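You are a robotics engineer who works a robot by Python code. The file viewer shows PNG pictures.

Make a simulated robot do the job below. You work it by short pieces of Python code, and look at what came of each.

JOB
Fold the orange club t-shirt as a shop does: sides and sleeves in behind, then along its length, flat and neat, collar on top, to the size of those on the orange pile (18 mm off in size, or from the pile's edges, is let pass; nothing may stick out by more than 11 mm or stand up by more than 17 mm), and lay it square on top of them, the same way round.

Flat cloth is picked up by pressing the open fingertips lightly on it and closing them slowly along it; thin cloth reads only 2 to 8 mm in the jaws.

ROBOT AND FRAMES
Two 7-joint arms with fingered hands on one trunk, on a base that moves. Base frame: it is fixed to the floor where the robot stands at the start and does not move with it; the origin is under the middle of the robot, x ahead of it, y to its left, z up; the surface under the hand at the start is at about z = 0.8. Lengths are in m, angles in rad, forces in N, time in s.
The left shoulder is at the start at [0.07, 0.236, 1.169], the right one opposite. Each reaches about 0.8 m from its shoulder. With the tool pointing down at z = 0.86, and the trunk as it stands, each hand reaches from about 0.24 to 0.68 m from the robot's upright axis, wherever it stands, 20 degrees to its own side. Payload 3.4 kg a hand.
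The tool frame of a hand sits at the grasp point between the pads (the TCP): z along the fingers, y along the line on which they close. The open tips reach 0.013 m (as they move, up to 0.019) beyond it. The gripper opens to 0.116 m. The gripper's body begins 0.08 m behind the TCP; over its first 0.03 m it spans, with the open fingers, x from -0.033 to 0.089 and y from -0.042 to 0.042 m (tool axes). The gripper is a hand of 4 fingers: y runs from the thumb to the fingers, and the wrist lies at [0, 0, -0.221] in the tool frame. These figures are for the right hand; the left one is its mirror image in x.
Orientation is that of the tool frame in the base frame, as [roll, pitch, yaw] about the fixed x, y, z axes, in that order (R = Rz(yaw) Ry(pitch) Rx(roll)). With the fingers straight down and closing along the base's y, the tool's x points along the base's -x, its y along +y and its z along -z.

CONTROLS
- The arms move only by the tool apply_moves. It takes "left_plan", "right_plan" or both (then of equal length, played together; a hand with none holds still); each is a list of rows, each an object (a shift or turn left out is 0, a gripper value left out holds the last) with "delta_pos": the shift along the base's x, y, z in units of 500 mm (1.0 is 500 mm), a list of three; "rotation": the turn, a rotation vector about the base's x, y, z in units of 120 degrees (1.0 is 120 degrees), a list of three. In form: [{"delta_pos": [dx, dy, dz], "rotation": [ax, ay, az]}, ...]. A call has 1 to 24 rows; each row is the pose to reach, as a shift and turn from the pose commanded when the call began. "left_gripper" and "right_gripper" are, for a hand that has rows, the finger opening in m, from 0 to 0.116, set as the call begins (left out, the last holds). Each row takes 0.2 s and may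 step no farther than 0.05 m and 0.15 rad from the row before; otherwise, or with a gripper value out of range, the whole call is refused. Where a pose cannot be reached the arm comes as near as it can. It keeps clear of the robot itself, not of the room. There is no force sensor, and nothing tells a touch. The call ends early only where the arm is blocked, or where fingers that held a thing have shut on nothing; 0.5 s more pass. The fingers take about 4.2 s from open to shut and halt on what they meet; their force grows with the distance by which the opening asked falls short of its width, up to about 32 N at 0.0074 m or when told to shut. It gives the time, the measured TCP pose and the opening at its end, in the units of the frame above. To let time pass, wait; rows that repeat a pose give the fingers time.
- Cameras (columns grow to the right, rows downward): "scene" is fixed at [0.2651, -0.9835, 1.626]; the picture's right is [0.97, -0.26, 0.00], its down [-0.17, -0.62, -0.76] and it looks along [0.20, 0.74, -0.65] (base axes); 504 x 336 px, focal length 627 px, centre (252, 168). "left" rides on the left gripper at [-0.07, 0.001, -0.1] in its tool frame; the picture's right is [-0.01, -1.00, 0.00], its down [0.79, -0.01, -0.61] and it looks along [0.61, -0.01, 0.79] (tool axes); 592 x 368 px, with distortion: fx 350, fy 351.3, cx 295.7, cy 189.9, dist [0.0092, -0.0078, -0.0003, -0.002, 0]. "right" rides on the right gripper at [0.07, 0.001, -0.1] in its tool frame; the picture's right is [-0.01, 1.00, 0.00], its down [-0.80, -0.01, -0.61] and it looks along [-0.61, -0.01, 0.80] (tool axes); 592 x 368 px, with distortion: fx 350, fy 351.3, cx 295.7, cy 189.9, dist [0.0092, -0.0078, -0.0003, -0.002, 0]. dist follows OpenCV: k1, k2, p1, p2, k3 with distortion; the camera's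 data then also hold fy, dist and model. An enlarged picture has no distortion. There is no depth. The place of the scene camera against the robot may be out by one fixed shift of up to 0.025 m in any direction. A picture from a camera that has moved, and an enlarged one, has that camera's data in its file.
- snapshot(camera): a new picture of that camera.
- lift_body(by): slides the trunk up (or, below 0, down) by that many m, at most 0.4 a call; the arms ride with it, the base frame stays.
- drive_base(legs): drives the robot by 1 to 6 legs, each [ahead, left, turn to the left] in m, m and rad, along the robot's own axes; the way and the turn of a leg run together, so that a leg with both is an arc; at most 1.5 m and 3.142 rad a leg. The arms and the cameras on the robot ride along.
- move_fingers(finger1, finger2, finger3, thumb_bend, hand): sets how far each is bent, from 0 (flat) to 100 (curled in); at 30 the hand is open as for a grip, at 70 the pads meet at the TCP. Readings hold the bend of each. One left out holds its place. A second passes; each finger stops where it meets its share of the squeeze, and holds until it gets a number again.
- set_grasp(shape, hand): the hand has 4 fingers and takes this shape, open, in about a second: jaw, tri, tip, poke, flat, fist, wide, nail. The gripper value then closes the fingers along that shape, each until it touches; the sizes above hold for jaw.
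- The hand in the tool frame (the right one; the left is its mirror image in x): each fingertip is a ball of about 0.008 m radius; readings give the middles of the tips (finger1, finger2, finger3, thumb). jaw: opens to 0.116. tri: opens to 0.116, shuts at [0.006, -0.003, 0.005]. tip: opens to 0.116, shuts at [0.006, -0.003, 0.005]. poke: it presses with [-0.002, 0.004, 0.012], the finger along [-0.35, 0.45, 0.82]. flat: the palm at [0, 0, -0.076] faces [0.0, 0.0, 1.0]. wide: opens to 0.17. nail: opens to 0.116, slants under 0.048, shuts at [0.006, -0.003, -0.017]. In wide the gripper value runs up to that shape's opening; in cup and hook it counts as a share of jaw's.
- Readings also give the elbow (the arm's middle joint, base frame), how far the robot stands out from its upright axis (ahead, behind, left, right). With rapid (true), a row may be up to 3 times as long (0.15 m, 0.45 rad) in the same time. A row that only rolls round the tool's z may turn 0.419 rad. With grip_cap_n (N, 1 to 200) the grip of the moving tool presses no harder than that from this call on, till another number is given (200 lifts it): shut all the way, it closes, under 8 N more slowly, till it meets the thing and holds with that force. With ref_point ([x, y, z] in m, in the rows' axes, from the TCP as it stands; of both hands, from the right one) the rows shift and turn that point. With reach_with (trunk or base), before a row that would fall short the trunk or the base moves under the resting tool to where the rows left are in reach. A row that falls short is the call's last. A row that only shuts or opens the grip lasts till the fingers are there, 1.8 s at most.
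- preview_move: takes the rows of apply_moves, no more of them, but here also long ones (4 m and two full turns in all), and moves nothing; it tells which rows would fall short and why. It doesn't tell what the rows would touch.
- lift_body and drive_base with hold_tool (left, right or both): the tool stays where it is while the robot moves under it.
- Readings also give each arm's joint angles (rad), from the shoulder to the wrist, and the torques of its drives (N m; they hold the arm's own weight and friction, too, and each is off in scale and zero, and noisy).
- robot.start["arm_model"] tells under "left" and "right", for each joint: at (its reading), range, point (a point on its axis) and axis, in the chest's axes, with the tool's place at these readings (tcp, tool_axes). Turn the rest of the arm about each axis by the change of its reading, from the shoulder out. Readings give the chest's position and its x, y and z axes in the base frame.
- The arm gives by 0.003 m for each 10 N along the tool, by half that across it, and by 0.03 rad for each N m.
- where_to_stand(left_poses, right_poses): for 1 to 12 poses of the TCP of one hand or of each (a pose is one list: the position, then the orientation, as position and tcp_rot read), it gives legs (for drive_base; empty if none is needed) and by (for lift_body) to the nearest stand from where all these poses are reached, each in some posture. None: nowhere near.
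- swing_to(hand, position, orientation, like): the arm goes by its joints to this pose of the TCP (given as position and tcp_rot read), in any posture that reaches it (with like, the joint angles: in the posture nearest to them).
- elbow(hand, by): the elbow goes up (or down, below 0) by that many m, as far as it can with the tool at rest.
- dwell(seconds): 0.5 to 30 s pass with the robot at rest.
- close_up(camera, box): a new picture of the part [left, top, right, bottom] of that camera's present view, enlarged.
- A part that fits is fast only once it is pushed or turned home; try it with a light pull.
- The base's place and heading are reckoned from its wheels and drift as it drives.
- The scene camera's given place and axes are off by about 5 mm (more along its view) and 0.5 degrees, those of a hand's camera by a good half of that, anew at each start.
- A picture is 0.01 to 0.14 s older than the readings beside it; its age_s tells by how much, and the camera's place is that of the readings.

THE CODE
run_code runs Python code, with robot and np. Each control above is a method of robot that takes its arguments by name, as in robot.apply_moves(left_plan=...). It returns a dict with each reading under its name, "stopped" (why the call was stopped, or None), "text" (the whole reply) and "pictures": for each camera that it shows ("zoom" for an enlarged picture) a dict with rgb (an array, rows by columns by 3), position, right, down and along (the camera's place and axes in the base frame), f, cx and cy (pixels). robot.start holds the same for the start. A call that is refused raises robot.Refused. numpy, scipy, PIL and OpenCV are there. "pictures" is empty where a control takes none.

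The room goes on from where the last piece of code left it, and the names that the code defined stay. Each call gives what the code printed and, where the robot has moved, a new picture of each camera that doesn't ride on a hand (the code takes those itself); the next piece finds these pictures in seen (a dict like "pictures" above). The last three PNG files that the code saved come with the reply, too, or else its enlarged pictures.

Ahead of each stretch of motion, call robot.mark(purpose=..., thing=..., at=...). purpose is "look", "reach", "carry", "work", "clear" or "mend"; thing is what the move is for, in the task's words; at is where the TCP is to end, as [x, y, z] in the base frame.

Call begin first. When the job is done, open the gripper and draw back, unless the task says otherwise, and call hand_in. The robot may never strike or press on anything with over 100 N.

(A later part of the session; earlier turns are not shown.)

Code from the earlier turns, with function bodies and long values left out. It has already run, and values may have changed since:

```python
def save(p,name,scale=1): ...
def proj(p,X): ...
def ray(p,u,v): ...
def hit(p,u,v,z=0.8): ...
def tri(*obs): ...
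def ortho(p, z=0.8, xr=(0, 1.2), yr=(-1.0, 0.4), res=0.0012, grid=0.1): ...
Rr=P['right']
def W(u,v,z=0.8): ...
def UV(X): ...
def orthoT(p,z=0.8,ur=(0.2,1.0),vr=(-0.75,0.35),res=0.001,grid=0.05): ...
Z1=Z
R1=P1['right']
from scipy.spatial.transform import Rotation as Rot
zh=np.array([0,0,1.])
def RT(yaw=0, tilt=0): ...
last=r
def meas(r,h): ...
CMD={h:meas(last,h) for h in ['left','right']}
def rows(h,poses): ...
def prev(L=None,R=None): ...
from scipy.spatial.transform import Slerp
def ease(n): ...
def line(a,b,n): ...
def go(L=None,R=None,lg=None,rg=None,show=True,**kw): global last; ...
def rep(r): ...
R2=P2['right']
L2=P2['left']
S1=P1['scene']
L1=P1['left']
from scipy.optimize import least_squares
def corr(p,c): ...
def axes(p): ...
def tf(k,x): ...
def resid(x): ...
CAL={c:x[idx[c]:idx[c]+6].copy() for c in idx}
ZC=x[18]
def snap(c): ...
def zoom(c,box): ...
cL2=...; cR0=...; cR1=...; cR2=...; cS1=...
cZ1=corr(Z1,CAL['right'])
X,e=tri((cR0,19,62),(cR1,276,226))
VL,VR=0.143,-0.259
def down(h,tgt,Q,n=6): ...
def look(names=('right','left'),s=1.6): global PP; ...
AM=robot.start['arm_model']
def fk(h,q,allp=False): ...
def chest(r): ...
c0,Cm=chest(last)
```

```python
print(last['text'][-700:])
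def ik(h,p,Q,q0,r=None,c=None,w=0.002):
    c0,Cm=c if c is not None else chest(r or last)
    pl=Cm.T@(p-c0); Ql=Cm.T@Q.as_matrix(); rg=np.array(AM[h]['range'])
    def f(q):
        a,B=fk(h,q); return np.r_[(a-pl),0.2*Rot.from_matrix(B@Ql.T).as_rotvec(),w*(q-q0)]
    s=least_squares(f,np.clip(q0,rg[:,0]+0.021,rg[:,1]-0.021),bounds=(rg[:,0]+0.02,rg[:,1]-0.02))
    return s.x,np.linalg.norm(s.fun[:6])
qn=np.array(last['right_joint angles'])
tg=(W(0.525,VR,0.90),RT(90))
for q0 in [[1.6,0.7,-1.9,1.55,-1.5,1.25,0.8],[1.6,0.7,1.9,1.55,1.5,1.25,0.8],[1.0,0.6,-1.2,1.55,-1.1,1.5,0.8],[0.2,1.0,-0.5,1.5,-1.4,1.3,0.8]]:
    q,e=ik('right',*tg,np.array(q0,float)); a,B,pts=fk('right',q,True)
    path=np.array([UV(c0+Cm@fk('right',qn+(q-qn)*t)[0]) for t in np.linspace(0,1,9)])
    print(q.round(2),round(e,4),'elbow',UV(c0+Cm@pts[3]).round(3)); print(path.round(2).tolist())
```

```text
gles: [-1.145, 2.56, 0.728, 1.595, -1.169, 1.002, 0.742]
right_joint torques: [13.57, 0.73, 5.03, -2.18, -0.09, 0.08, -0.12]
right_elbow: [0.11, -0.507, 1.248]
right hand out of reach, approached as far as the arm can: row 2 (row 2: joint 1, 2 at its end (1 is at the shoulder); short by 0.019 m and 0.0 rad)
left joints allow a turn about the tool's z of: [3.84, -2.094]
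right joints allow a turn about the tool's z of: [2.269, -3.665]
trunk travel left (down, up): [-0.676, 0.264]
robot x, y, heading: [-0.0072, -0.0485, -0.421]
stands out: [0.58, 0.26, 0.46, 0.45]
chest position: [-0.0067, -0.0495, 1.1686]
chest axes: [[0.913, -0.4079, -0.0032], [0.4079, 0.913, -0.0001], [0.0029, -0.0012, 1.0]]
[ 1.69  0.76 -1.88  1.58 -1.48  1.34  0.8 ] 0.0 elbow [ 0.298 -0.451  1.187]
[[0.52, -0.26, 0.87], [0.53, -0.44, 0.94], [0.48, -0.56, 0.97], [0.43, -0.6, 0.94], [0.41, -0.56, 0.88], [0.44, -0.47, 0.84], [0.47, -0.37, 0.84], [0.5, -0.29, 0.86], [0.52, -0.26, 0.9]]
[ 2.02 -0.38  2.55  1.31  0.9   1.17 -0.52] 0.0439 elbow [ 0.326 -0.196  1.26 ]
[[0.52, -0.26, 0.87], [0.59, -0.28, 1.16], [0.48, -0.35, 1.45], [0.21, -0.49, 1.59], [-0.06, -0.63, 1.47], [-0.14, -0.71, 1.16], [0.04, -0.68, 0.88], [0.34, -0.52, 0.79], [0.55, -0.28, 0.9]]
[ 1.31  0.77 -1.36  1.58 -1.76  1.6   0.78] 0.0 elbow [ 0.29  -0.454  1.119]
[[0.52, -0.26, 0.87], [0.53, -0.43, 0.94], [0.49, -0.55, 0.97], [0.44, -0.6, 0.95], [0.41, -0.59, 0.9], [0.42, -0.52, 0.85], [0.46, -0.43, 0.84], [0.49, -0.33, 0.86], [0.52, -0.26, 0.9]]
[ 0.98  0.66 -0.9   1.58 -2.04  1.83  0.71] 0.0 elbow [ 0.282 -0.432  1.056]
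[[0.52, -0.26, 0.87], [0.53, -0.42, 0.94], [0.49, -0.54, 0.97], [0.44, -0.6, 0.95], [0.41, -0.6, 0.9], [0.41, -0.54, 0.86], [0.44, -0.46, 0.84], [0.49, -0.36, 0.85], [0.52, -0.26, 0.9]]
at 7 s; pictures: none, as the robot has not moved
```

```python
CMD={h:(meas(last,h)[0],RT(90)) for h in CMD}
robot.mark(purpose="mend",thing="right arm's posture, to reach the t-shirt",at=[float(a) for a in W(0.525,VR,0.95)])
go(R=line(CMD['right'],(W(0.50,-0.28,0.98),RT(90)),4),show=False)
tg=(W(0.525,VR,0.95),RT(90))
q,e=ik('right',*tg,np.array([1.55,0.76,-1.7,1.58,-1.55,1.4,0.8]));print(q,e)
try:
    last=robot.swing_to(hand='right',position=[float(a) for a in tg[0]],orientation=[float(a) for a in tg[1].as_euler('xyz')],like=[float(a) for a in q])
    CMD['right']=tg; print(last['stopped']); rep(last)
except robot.Refused as e: print('refused',e); rep(last)
```

```text
[ 1.64911812  0.78941978 -1.66985305  1.59489146 -1.51626163  1.52471263
  0.80030824] 2.6764305711591274e-06
None
t 12.4 chest z 1.1687
left uvz [0.5247 0.1411 0.8522] err mm [ 0.3 -0.2  0.3] deg 0.47 w 0.0452 bend [55.0, 55.0, 55.0, 55.0]
   tips [[-18.4, 31.4, 4.0], [18.8, 30.6, 3.8], [19.5, -29.9, 3.9], [-18.7, -30.4, 5.9]] tip z [0.8485 0.8485 0.848  0.8462]
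   q [1.627, 0.675, -1.936, 1.541, -1.515, 1.248, 0.852] tau [15.49, 0.65, 8.58, 0.71, 0.26, -0.19, -0.16] elbow [0.311 0.338 1.172]
right uvz [ 0.5249 -0.2589  0.9502] err mm [-0.1  0.1  0.2] deg 0.31 w 0.0456 bend [55.0, 55.0, 55.0, 54.0]
   tips [[18.4, 30.1, 4.1], [-19.4, 29.7, 4.1], [-18.8, -30.5, 4.0], [19.7, -30.7, 3.5]] tip z [0.9461 0.9462 0.9462 0.9466]
   q [1.628, 0.794, -1.634, 1.607, -1.529, 1.543, 0.812] tau [12.94, 0.09, 7.19, -1.01, -0.01, 0.1, -0.17] elbow [ 0.291 -0.459  1.179]
at 12 s; pictures: scene
```

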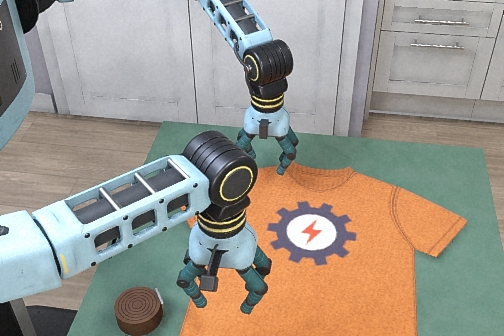

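```python
robot.mark(purpose="reach",thing="orange club t-shirt, near side fold line",at=[float(a) for a in W(0.525,VR,0.8125)])
def down(h,tgt,Q,fr=(0.15,0.42,0.68,0.86,0.95,0.985,1.0)):
    p0,Q0=CMD[h]; out=[]
    s=Slerp([0,1],Rot.concatenate([Q0,Q]))
    for f in fr:
        g=min(1,f/0.75); p=p0+(tgt-p0)*g; p[2]=p0[2]+(tgt[2]-p0[2])*f; out.append((p,s(g)))
    return out
Ld,Rd=down('left',W(0.528,VL,0.8125),RT(90)),down('right',W(0.525,VR,0.8125),RT(90))
t=prev(Ld,Rd); print(t[:200])
if t.startswith('every'): go(Ld,Rd); look()
```

```text
every row is in reach
left fingertips at the last pose, as now bent (base frame): [[0.52, -0.054, 0.809], [0.505, -0.089, 0.809], [0.561, -0.114, 0.808], [0.577, -0.079, 0.807]]
right fingertips at th
t 14.1 chest z 1.1689
left uvz [0.5281 0.1426 0.815 ] err mm [ 0.1 -0.4  2.5] deg 0.27 w 0.0454 bend [55.0, 55.0, 55.0, 54.0]
   tips [[-18.2, 29.8, 3.4], [19.3, 30.0, 4.2], [19.5, -29.9, 3.9], [-18.7, -30.4, 5.9]] tip z [0.8118 0.8108 0.8109 0.809 ]
   q [1.55, 0.641, -1.953, 1.47, -1.548, 1.18, 0.831] tau [12.91, 0.52, 5.89, 0.41, 0.19, 0.01, -0.19] elbow [0.316 0.33  1.153]
right uvz [ 0.5246 -0.2593  0.8145] err mm [-0.4 -0.3  2. ] deg 0.14 w 0.0456 bend [55.0, 55.0, 55.0, 54.0]
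   tips [[18.4, 30.1, 4.1], [-19.4, 29.7, 4.1], [-18.8, -30.5, 4.0], [19.7, -30.7, 3.5]] tip z [0.8104 0.8104 0.8104 0.811 ]
   q [1.391, 0.73, -1.726, 1.499, -1.693, 1.29, 0.798] tau [11.06, 0.0, 5.47, -0.37, -0.16, 0.11, -0.13] elbow [ 0.298 -0.446  1.125]
at 14 s; pictures: scene, right.png, left.png
```

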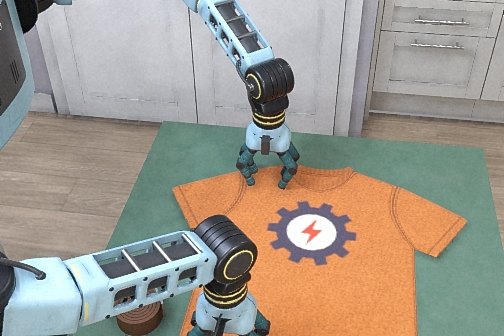

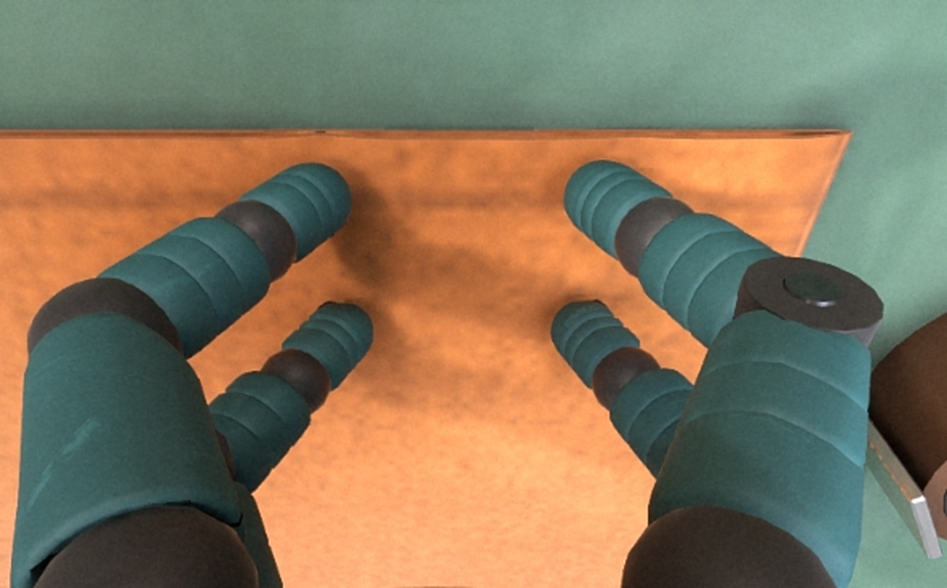

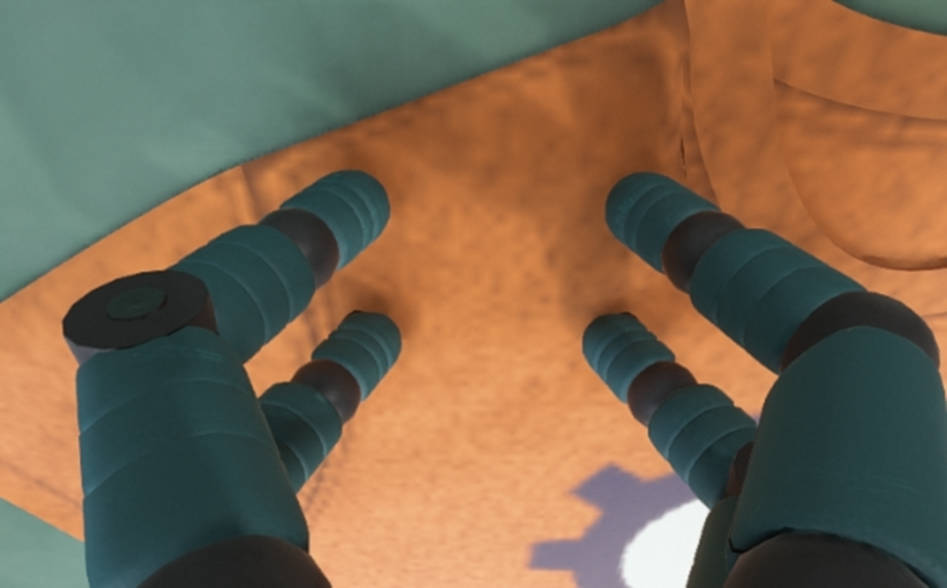

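```python
robot.mark(purpose="work",thing="orange club t-shirt, pinch the near fold line",at=[float(a) for a in W(0.525,VR,0.813)])
def hold(h,n,dz=0): 
    p,Q=CMD[h]; return [(p+zh*dz*(i+1)/n,Q) for i in range(n)]
go(hold('left',2,0.0005),hold('right',2,0.0005),lg=0.02,rg=0.02); look()
```

```text
t 15.5 chest z 1.1688
left uvz [0.5277 0.1428 0.814 ] err mm [-0.3 -0.2  1. ] deg 0.27 w 0.0133 bend [70.0, 70.0, 69.0, 66.0]
   tips [[-19.1, 8.9, 2.1], [18.4, 9.8, 1.8], [18.7, -10.5, 2.7], [-19.1, -11.0, 2.8]] tip z [0.812  0.8122 0.8112 0.8112]
   q [1.548, 0.641, -1.953, 1.471, -1.55, 1.178, 0.831] tau [14.88, 1.3, 7.06, 0.78, 0.22, -0.08, -0.2] elbow [0.315 0.33  1.153]
right uvz [ 0.5243 -0.2593  0.814 ] err mm [-0.7 -0.3  1. ] deg 0.14 w 0.0134 bend [70.0, 70.0, 70.0, 66.0]
   tips [[19.4, 8.9, 1.8], [-19.7, 8.6, 1.5], [-18.7, -9.0, 2.1], [18.9, -10.9, 2.4]] tip z [0.8122 0.8125 0.8119 0.8116]
   q [1.391, 0.731, -1.726, 1.501, -1.693, 1.288, 0.798] tau [12.06, 0.67, 5.76, -0.7, -0.07, 0.21, -0.18] elbow [ 0.298 -0.446  1.125]
at 16 s; pictures: scene, right.png, left.png
```

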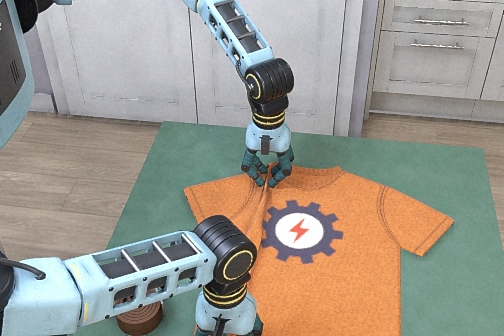

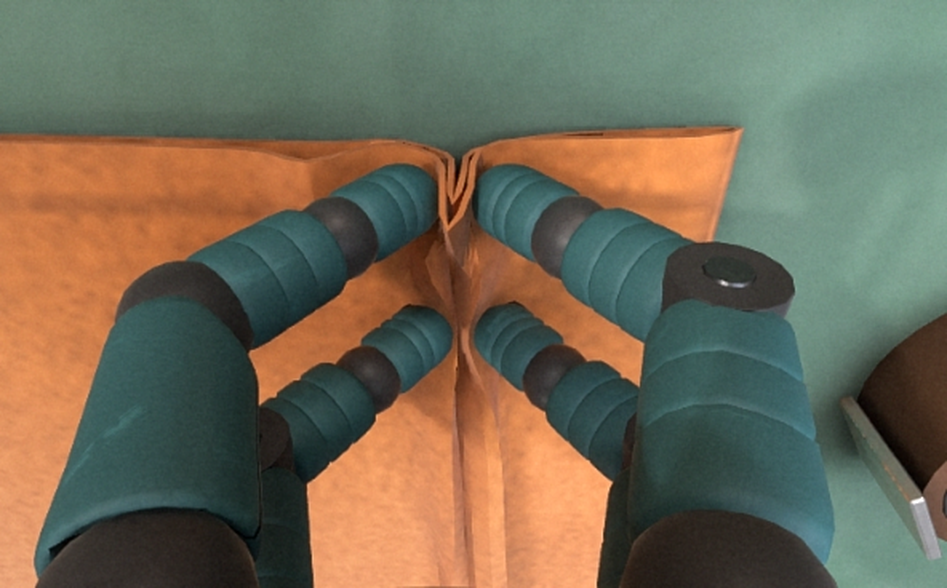

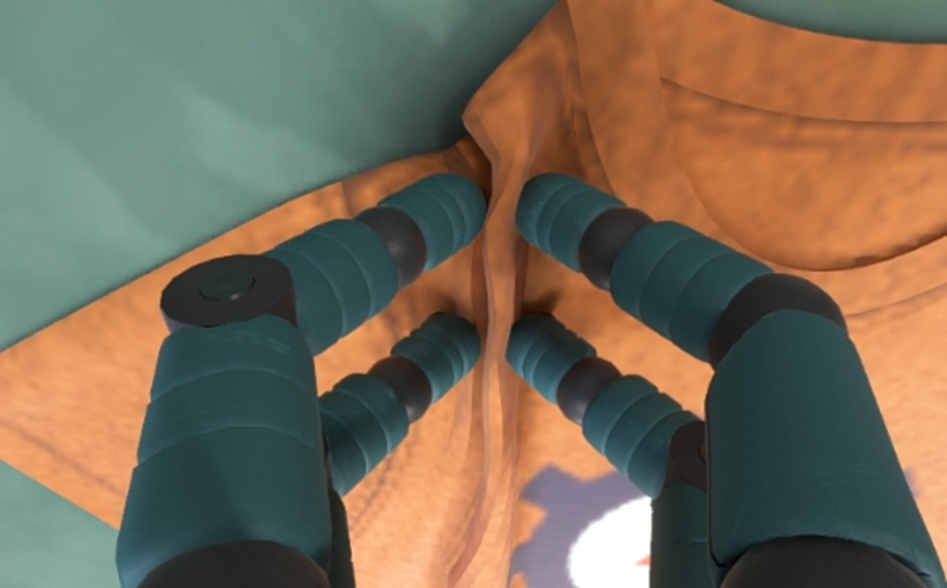

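```python
go(hold('left',2),hold('right',2),lg=0.0,rg=0.0)
save(zoom('right',[220,50,360,200]),'zr.png',1.5)
def pair(pts,vl,vr,dul=0,dur=0,yaw=90):
    L=[(W(u+dul,vl+s,z),RT(yaw,t)) for u,z,t,s in pts]; R_=[(W(u+dur,vr-s,z),RT(yaw,t)) for u,z,t,s in pts]
    return L,R_
robot.mark(purpose="work",thing="orange club t-shirt, fold near side and sleeve behind",at=[float(a) for a in W(0.64,VR,1.01)])
pts=[(0.526,0.819,0,0.0005),(0.529,0.832,1,0.001),(0.536,0.848,3,0.0015),(0.546,0.866,6,0.002),(0.555,0.88,8,0.002)]
go(*pair(pts,VL,VR,0.003)); look()
```

```text
t 16.9 chest z 1.1688
left uvz [0.5282 0.1428 0.8143] err mm [ 0.2 -0.2  1.3] deg 0.24 w 0.009 bend [71.0, 70.0, 70.0, 67.0]
   tips [[-18.7, 8.1, 3.2], [18.7, 8.4, 3.0], [18.7, -8.5, 2.5], [-19.1, -9.6, 2.5]] tip z [0.8112 0.8113 0.8117 0.8118]
   q [1.55, 0.641, -1.953, 1.471, -1.55, 1.178, 0.831] tau [14.23, 1.53, 6.49, 0.99, 0.22, -0.06, -0.17] elbow [0.316 0.33  1.153]
right uvz [ 0.5246 -0.2592  0.8136] err mm [-0.4 -0.2  0.6] deg 0.14 w 0.0106 bend [71.0, 70.0, 70.0, 67.0]
   tips [[19.2, 7.7, 2.2], [-19.1, 8.2, 3.1], [-19.2, -8.0, 2.6], [19.2, -8.4, 0.9]] tip z [0.8114 0.8105 0.811  0.8127]
   q [1.391, 0.731, -1.726, 1.499, -1.693, 1.288, 0.798] tau [11.99, 1.3, 5.78, -0.24, -0.08, 0.33, -0.19] elbow [ 0.298 -0.446  1.125]
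t 18.3 chest z 1.1707
left uvz [0.5585 0.1449 0.8801] err mm [ 0.5 -0.1  0.1] deg 0.3 w 0.0089 bend [71.0, 71.0, 70.0, 67.0]
   tips [[-18.7, 8.1, 3.2], [18.7, 8.4, 3.0], [18.7, -8.5, 2.5], [-19.1, -9.6, 2.5]] tip z [0.8758 0.876  0.8788 0.8789]
   q [1.676, 0.695, -1.925, 1.555, -1.593, 1.194, 0.873] tau [16.21, 0.23, 8.54, 0.36, -0.03, -0.05, -0.17] elbow [0.308 0.342 1.185]
right uvz [ 0.555  -0.2611  0.8801] err mm [-0.  -0.1  0.1] deg 0.26 w 0.0106 bend [71.0, 70.0, 70.0, 67.0]
   tips [[19.2, 7.7, 2.2], [-19.1, 8.2, 3.1], [-19.2, -8.0, 2.6], [18.7, -9.4, 3.4]] tip z [0.8768 0.876  0.8787 0.878 ]
   q [1.489, 0.784, -1.672, 1.58, -1.731, 1.314, 0.827] tau [13.55, 0.19, 6.93, -0.45, -0.28, 0.29, -0.16] elbow [ 0.292 -0.458  1.151]
at 19 s; pictures: scene, zr.png, right.png, left.png
```

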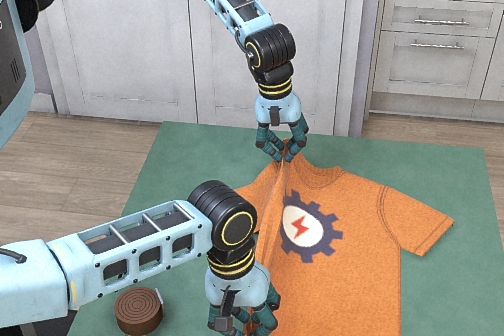

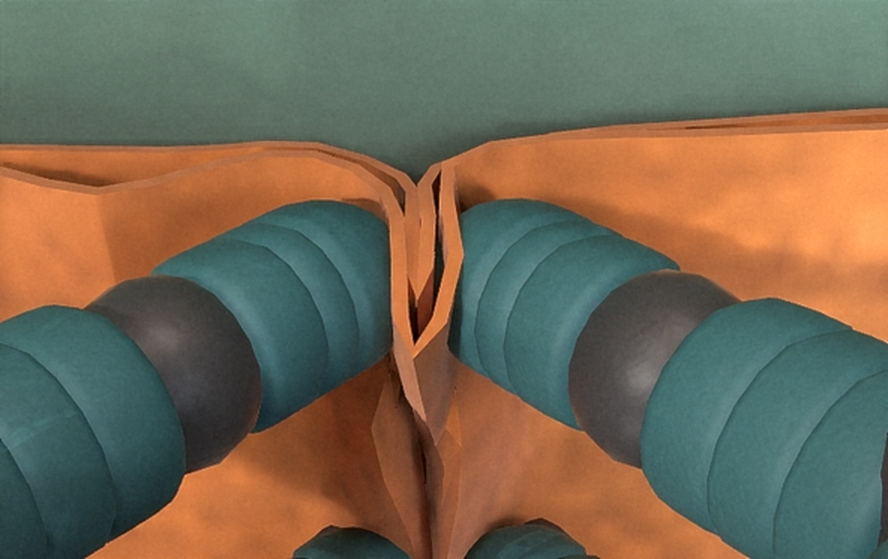

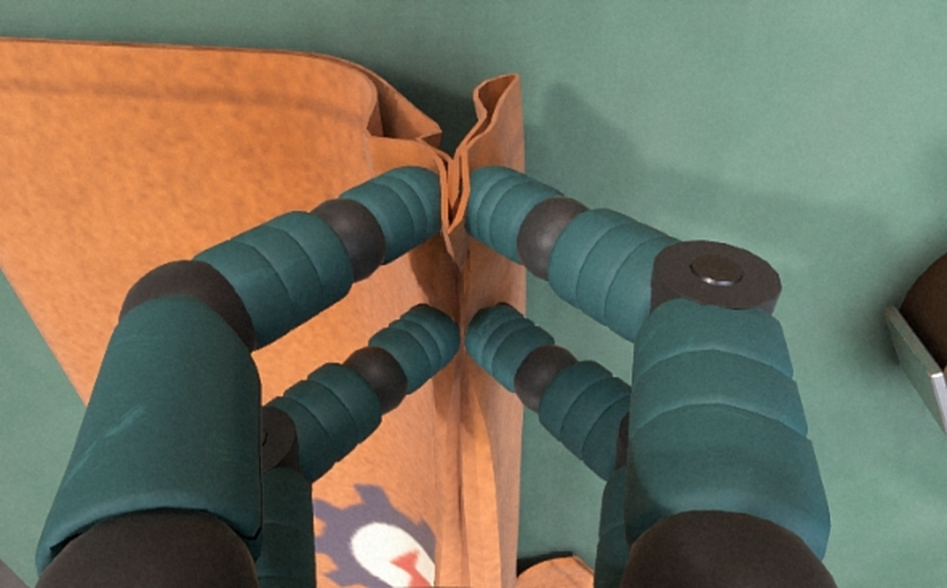

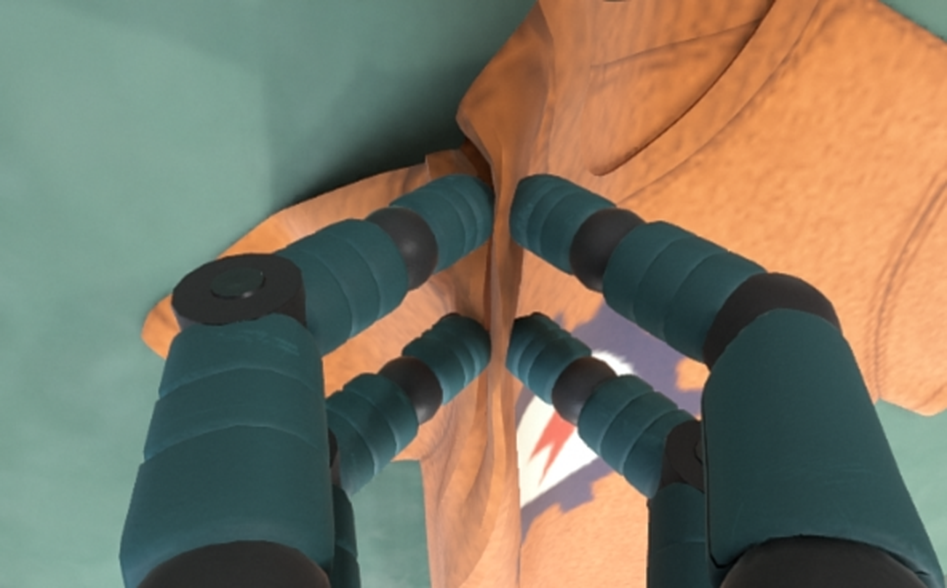

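```python
pts=[(0.562,0.891,9.5,0.002),(0.575,0.91,12,0.002),(0.59,0.932,15,0.002),(0.605,0.954,18,0.002),(0.62,0.975,20,0.002),(0.632,0.992,22,0.002),(0.638,1.0,23,0.002)]
a=pair(pts,VL,VR,0.003); t=prev(*a); print(t[:100])
if t.startswith('every'): go(*a); look(); save(zoom('scene',[150,60,450,336]),'zs.png',2)
```

```text
every row is in reach
left fingertips at the last pose, as now bent (base frame): [[0.647, -0.108, 0
t 20.5 chest z 1.1707
left uvz [0.642  0.1443 0.9995] err mm [ 1.  -0.7 -0.5] deg 0.18 w 0.0089 bend [71.0, 71.0, 69.0, 67.0]
   tips [[-18.9, 8.0, 2.6], [19.3, 6.9, 3.0], [19.5, -9.7, 4.3], [-19.1, -9.6, 2.5]] tip z [0.994  0.994  0.9993 1.001 ]
   q [1.817, 0.646, -1.824, 1.426, -1.653, 1.213, 0.815] tau [17.43, 0.87, 8.47, 0.31, -0.28, -0.4, -0.17] elbow [0.311 0.33  1.221]
right uvz [ 0.6385 -0.2609  1.    ] err mm [0.5 0.1 0. ] deg 0.23 w 0.0108 bend [71.0, 70.0, 70.0, 67.0]
   tips [[19.2, 7.7, 2.2], [-19.1, 8.2, 3.1], [-19.2, -8.0, 2.6], [18.7, -10.3, 3.3]] tip z [0.995  0.994  1.0007 1.0009]
   q [1.663, 0.716, -1.597, 1.45, -1.78, 1.319, 0.764] tau [13.65, 0.15, 7.01, -1.03, -0.53, -0.05, -0.11] elbow [ 0.304 -0.443  1.191]
at 21 s; pictures: scene, right.png, left.png, zs.png
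```

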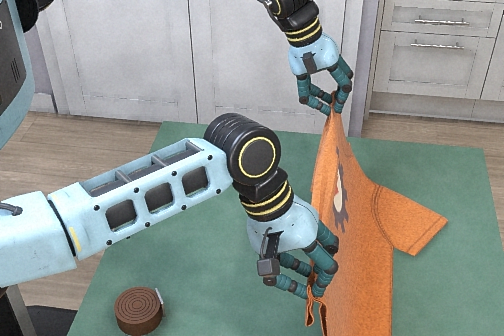

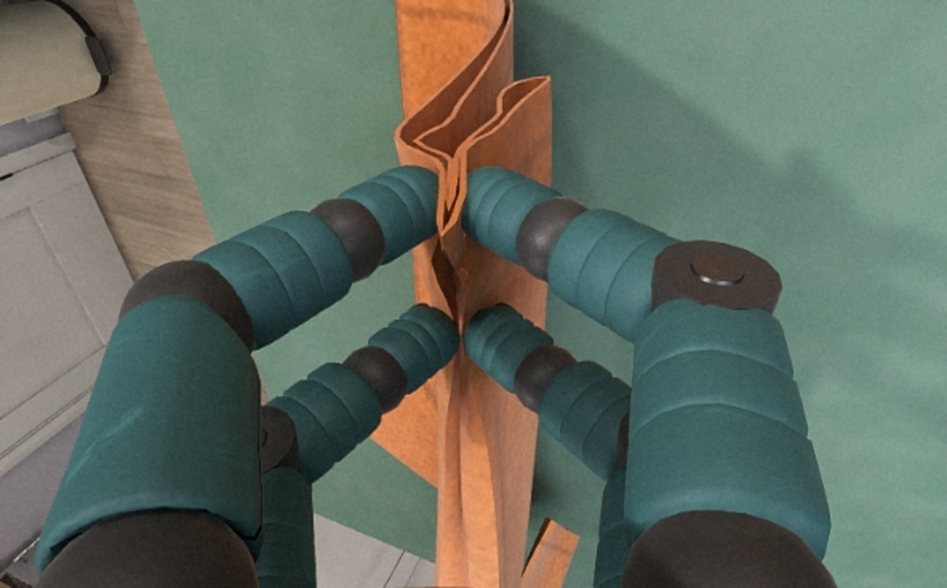

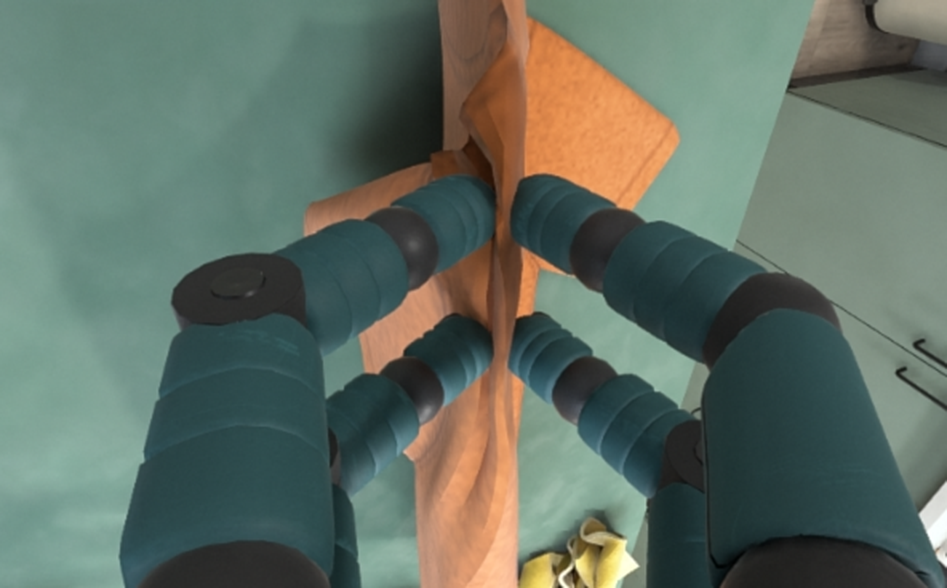

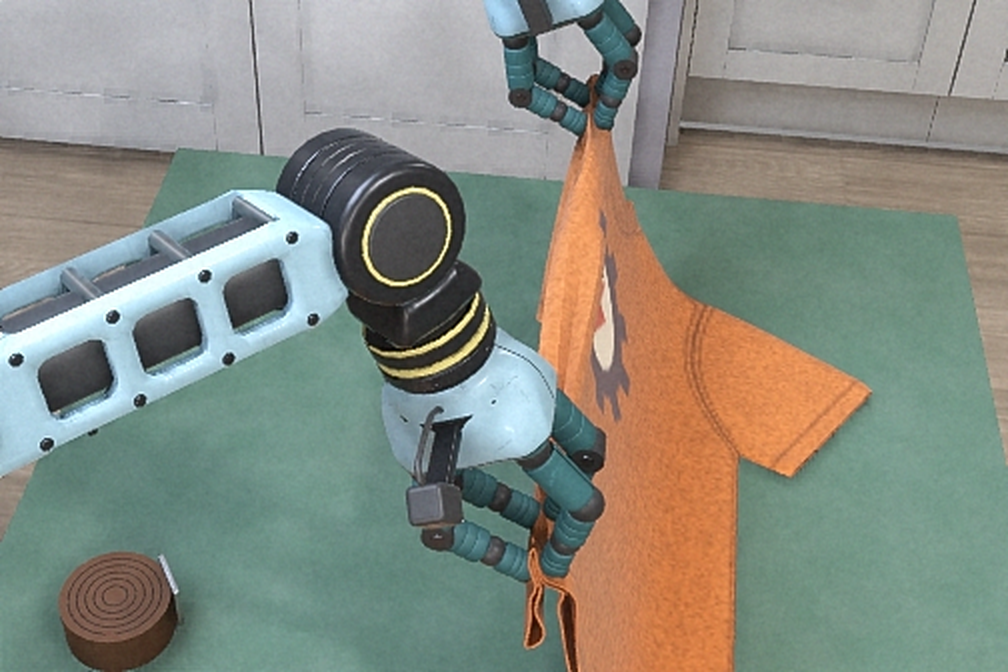

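```python
zr=zoom('right',[290,280,410,368]); zl=zoom('left',[160,60,320,300]); save(zr,'zr.png',1.5); save(zl,'zl.png',2)
for rp in [(344,324),(361,335)]:
    X,e=tri((PP['left'],191,128),(PP['right'],*rp)); print(UV(X),e)
print(UV(hit(PP['left'],191,128,0.803)),UV(hit(PP['right'],344,324,0.803)),UV(hit(PP['right'],361,335,0.803)))
print('far armpit',UV(hit(PP['scene'],392,248,0.803)))
```

```text
[0.63142787 0.08752513 0.82892202] [np.float64(0.010420449024923206), np.float64(0.010420449024923503)]
[0.6189737  0.09114677 0.83416447] [np.float64(0.001518611878856673), np.float64(0.0015186118788567148)]
[0.62333382 0.07584932 0.803     ] [0.64660136 0.13044613 0.803     ] [0.62015263 0.14207623 0.803     ]
far armpit [ 0.76898142 -0.00765395  0.803     ]
at 21 s; pictures: zr.png, zl.png
```

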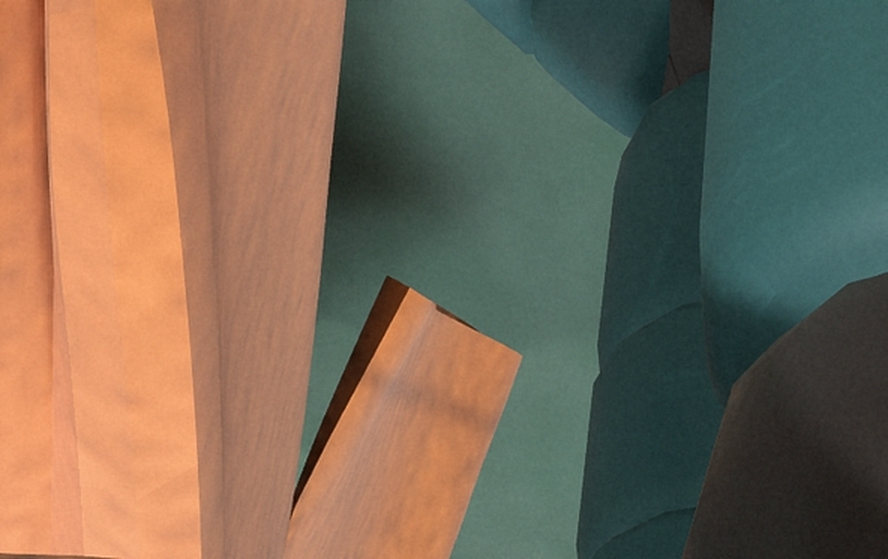

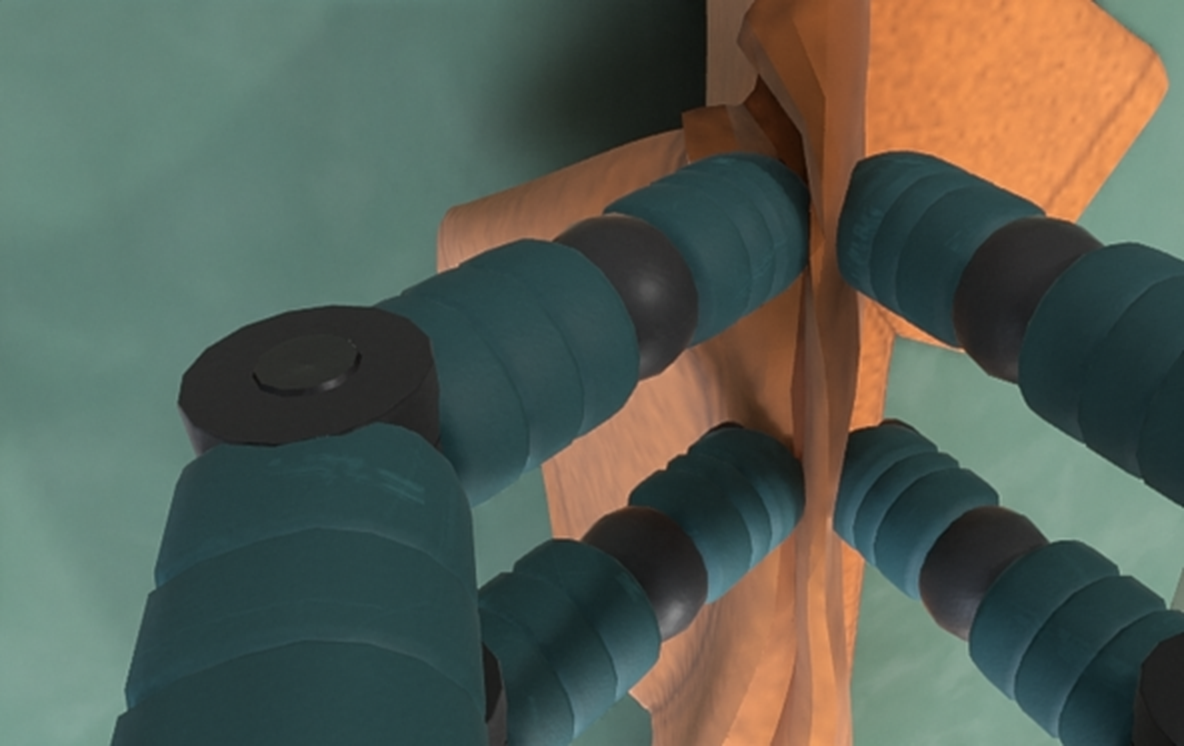

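```python
robot.mark(purpose="work",thing="orange club t-shirt, lay near side and sleeve under",at=[float(a) for a in W(0.482,VR,0.816)])
pts=[(0.65,1.0,24,0.002),(0.668,0.998,26,0.002),(0.682,0.993,28,0.002),(0.686,0.985,29,0.002),(0.678,0.977,30,0.002),(0.662,0.970,30,0.002),(0.644,0.963,30,0.002),(0.626,0.953,30,0.002),(0.61,0.941,30,0.002),(0.598,0.931,30,0.002)]
a=pair(pts,VL,VR,0.003); t=prev(*a); print(t[:100])
if t.startswith('every'): go(*a); look(); save(zoom('scene',[150,60,450,336]),'zs.png',2)
```

```text
every row is in reach
left fingertips at the last pose, as now bent (base frame): [[0.611, -0.092, 0
t 23.8 chest z 1.1695
left uvz [0.6015 0.1448 0.931 ] err mm [ 0.5 -0.2  0. ] deg 0.37 w 0.0089 bend [71.0, 71.0, 69.0, 67.0]
   tips [[-18.9, 8.0, 2.6], [19.3, 6.9, 3.0], [19.5, -9.7, 4.3], [-19.1, -9.6, 2.5]] tip z [0.9249 0.9249 0.932  0.9337]
   q [1.772, 0.789, -1.958, 1.765, -1.967, 1.037, 1.134] tau [14.75, 0.49, 9.17, 0.37, -0.18, -0.13, -0.21] elbow [0.29  0.363 1.201]
right uvz [ 0.5982 -0.261   0.9306] err mm [ 0.2  0.  -0.4] deg 0.21 w 0.0109 bend [71.0, 71.0, 70.0, 67.0]
   tips [[19.2, 7.7, 2.2], [-18.7, 7.2, 2.0], [-19.2, -8.0, 2.6], [18.7, -10.3, 3.3]] tip z [0.9249 0.9252 0.9323 0.933 ]
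   q [1.564, 0.887, -1.7, 1.787, -2.058, 1.138, 1.031] tau [12.57, 0.24, 7.09, -1.09, -0.42, 0.22, -0.22] elbow [ 0.274 -0.479  1.164]
at 25 s; pictures: scene, right.png, left.png, zs.png
```

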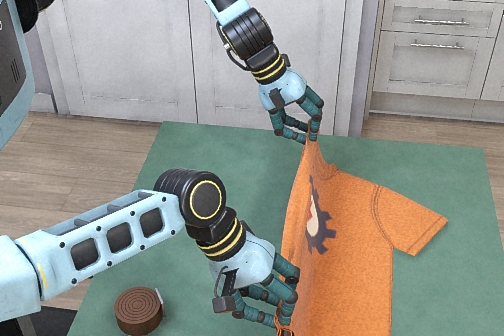

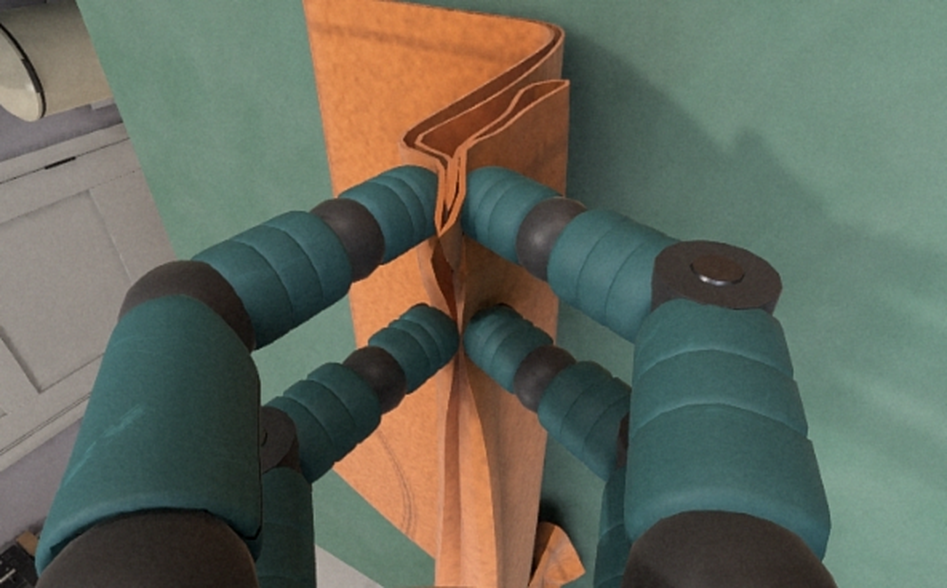

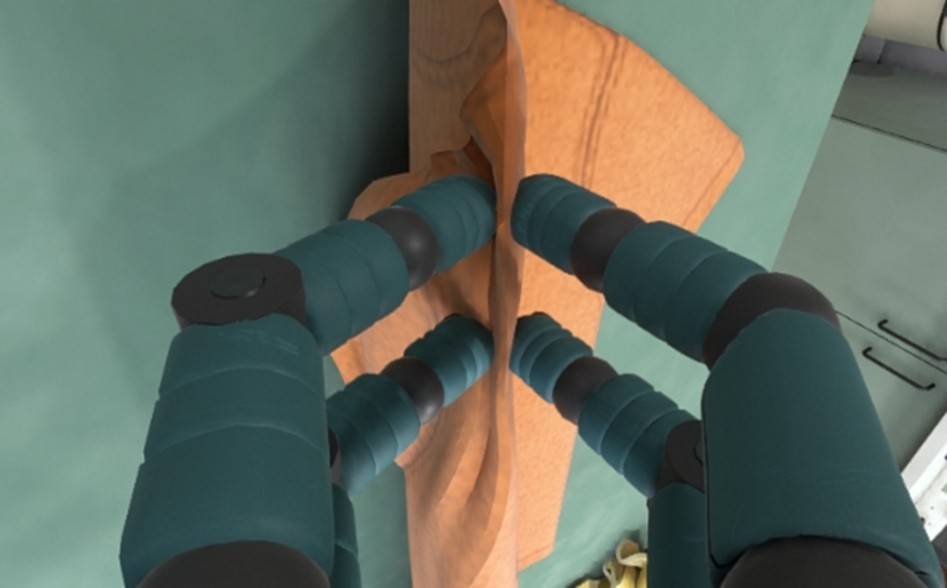

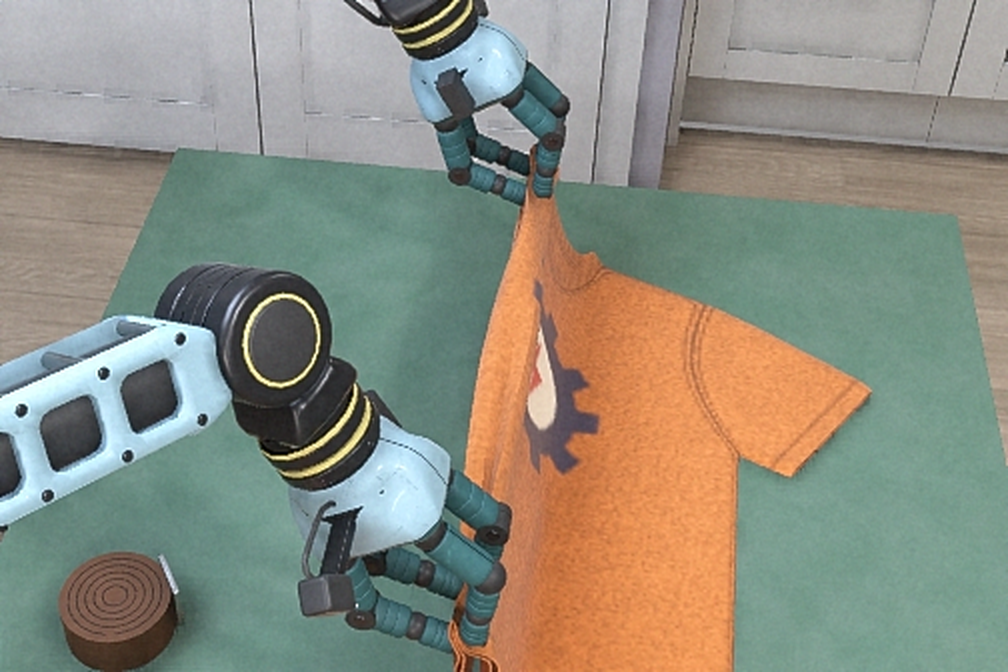

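```python
print(last['time'], UV(CMD['right'][0]))
zr=zoom('right',[300,290,400,368]); zl=zoom('left',[170,60,320,300]); save(zr,'zr.png',1.5); save(zl,'zl.png',2)
print(UV(hit(PP['right'],344,326,0.804)),UV(hit(PP['right'],365,357,0.804)),UV(hit(PP['left'],233,113,0.804)))
```

```text
23.8 [ 0.598 -0.261  0.931]
[0.60924543 0.02027654 0.804     ] [0.58010005 0.05883886 0.804     ] [0.62075531 0.11555089 0.804     ]
at 25 s; pictures: zr.png, zl.png
```

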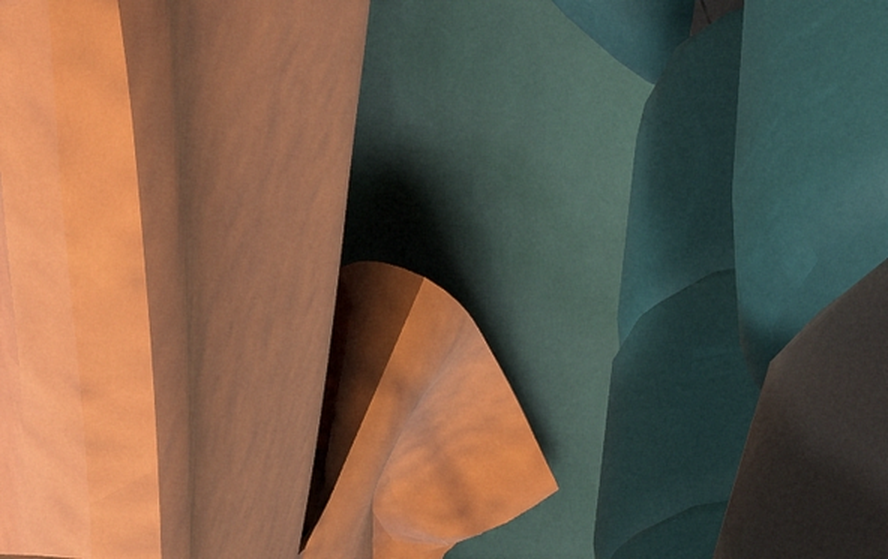

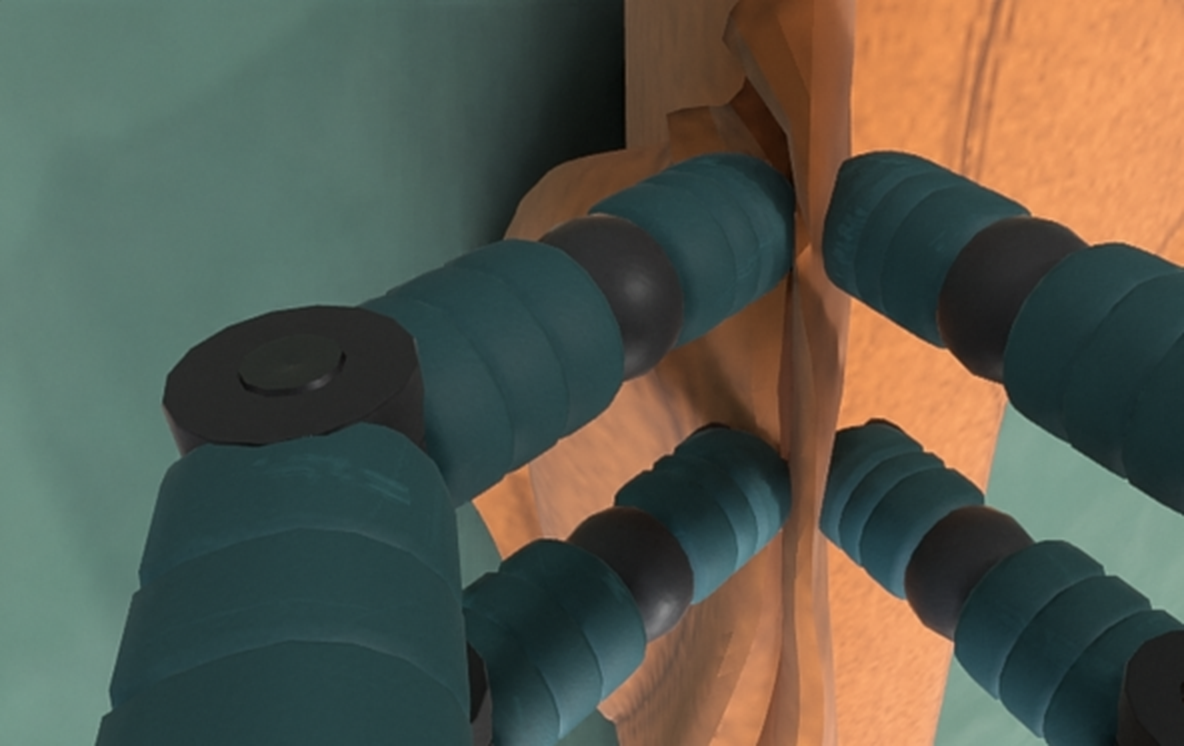

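```python
pts=[(0.588,0.923,30,0.002),(0.571,0.907,30,0.002),(0.553,0.890,30,0.002),(0.535,0.876,30,0.002),(0.517,0.863,30,0.002),(0.502,0.849,30,0.002),(0.490,0.835,30,0.0015),(0.483,0.826,30,0.001),(0.481,0.822,30,0.001)]
a=pair(pts,VL,VR,0.003); t=prev(*a); print(t[:100])
if t.startswith('every'): go(*a); look(); save(zoom('scene',[100,100,450,336]),'zs.png',2)
```

```text
every row is in reach
left fingertips at the last pose, as now bent (base frame): [[0.505, -0.046, 0
t 26.9 chest z 1.1705
left uvz [0.4846 0.1437 0.8221] err mm [ 0.6 -0.3  0.1] deg 0.37 w 0.0089 bend [71.0, 71.0, 69.0, 67.0]
   tips [[-18.9, 8.0, 2.6], [19.3, 6.9, 3.0], [19.5, -9.7, 4.3], [-19.1, -9.6, 2.5]] tip z [0.816  0.816  0.8231 0.8248]
   q [1.581, 0.92, -2.122, 2.119, -2.463, 1.031, 1.562] tau [11.92, 0.82, 7.59, 1.62, -0.12, -0.09, -0.21] elbow [0.266 0.391 1.158]
right uvz [ 0.4807 -0.2598  0.8225] err mm [-0.3  0.2  0.5] deg 0.21 w 0.0109 bend [71.0, 71.0, 70.0, 67.0]
   tips [[19.2, 7.7, 2.2], [-18.7, 7.2, 2.0], [-19.2, -8.0, 2.6], [18.7, -10.3, 3.3]] tip z [0.8168 0.8171 0.8242 0.8249]
   q [1.349, 1.054, -1.869, 2.143, -2.503, 1.08, 1.401] tau [8.74, 1.33, 5.96, 0.65, -0.48, 0.13, -0.15] elbow [ 0.233 -0.508  1.127]
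at 28 s; pictures: scene, right.png, left.png, zs.png
```

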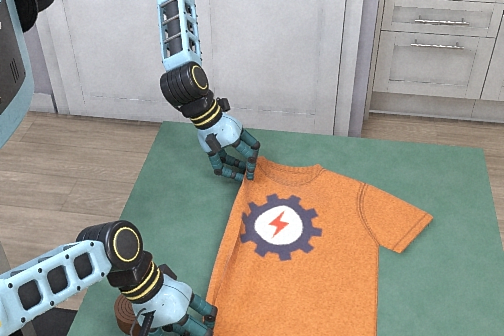

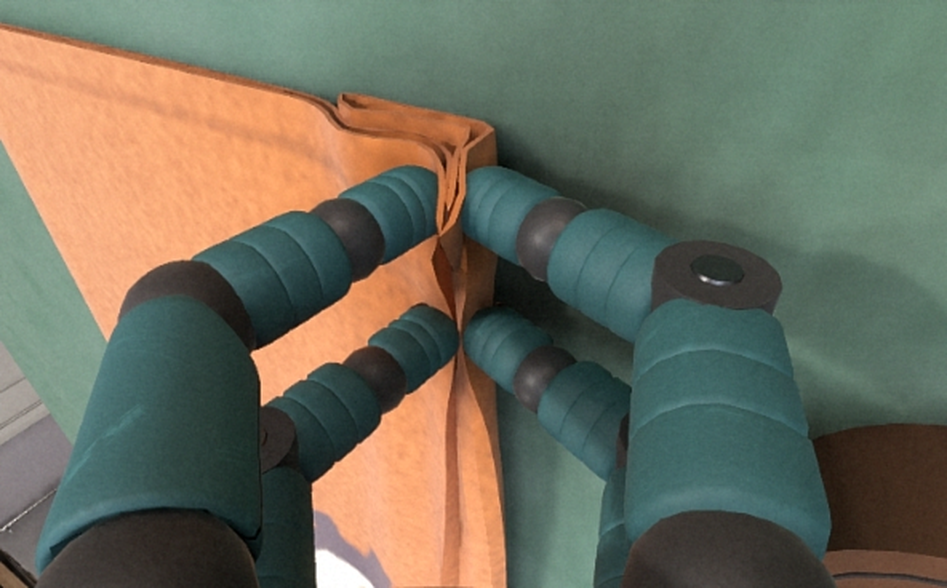

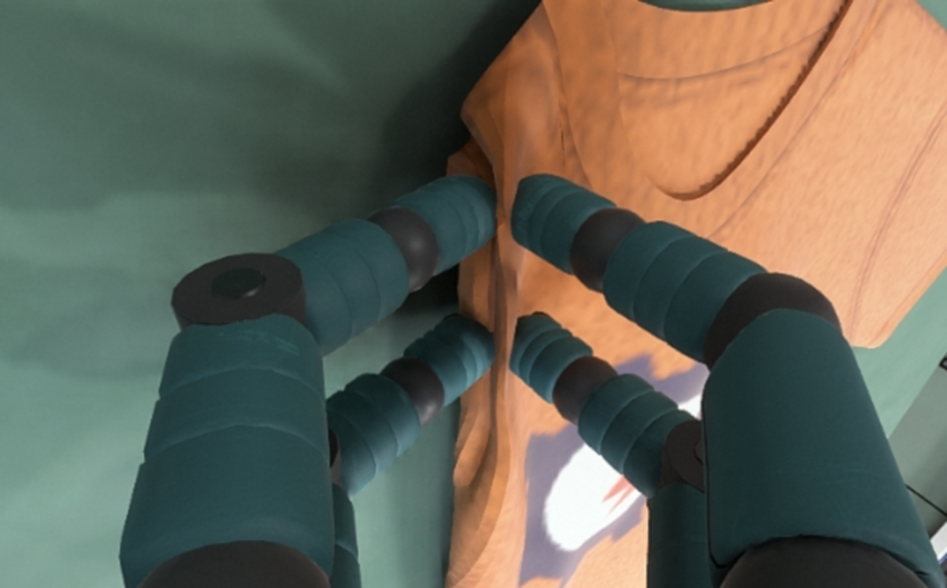

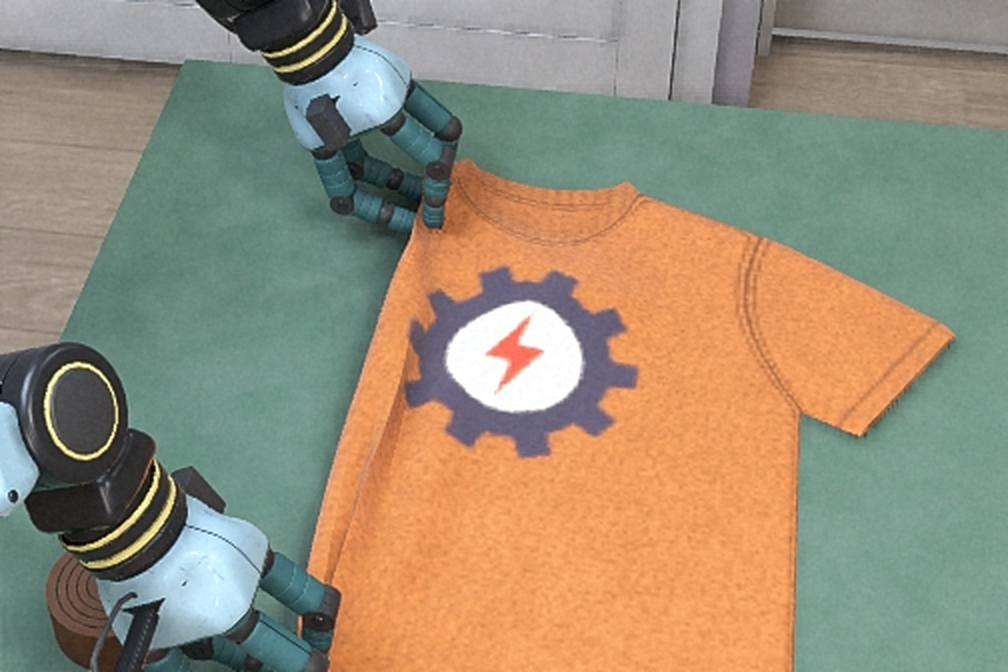

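```python
robot.mark(purpose="clear",thing="orange club t-shirt, near fold",at=[float(a) for a in W(0.46,VR,0.88)])
pts=[(0.481,0.823,30,0.001),(0.480,0.825,30,0.001),(0.478,0.827,30,0.001)]
go(*pair(pts,VL,VR,0.003),lg=0.03,rg=0.03); look(); save(zoom('scene',[100,100,450,336]),'zs.png',2)
```

```text
t 28.9 chest z 1.1704
left uvz [0.4816 0.1436 0.827 ] err mm [ 0.6 -0.4  0. ] deg 0.37 w 0.0308 bend [59.0, 59.0, 59.0, 59.0]
   tips [[-18.8, 23.9, 5.3], [19.3, 24.1, 4.9], [19.4, -22.3, 4.3], [-18.7, -22.7, 3.9]] tip z [0.8106 0.8106 0.8343 0.835 ]
   q [1.59, 0.93, -2.119, 2.14, -2.459, 1.045, 1.56] tau [12.16, 0.87, 7.57, 1.79, -0.17, -0.19, -0.19] elbow [0.264 0.392 1.159]
right uvz [ 0.4784 -0.2601  0.8271] err mm [ 0.4 -0.1  0.1] deg 0.22 w 0.0314 bend [59.0, 59.0, 60.0, 59.0]
   tips [[19.0, 24.3, 4.2], [-19.9, 23.2, 4.9], [-18.4, -22.4, 4.3], [19.3, -22.5, 3.6]] tip z [0.8113 0.8112 0.8346 0.8353]
   q [1.354, 1.065, -1.864, 2.161, -2.498, 1.089, 1.398] tau [9.49, 1.29, 6.13, 1.27, -0.29, 0.02, -0.17] elbow [ 0.231 -0.51   1.129]
at 29 s; pictures: scene, right.png, left.png, zs.png
```

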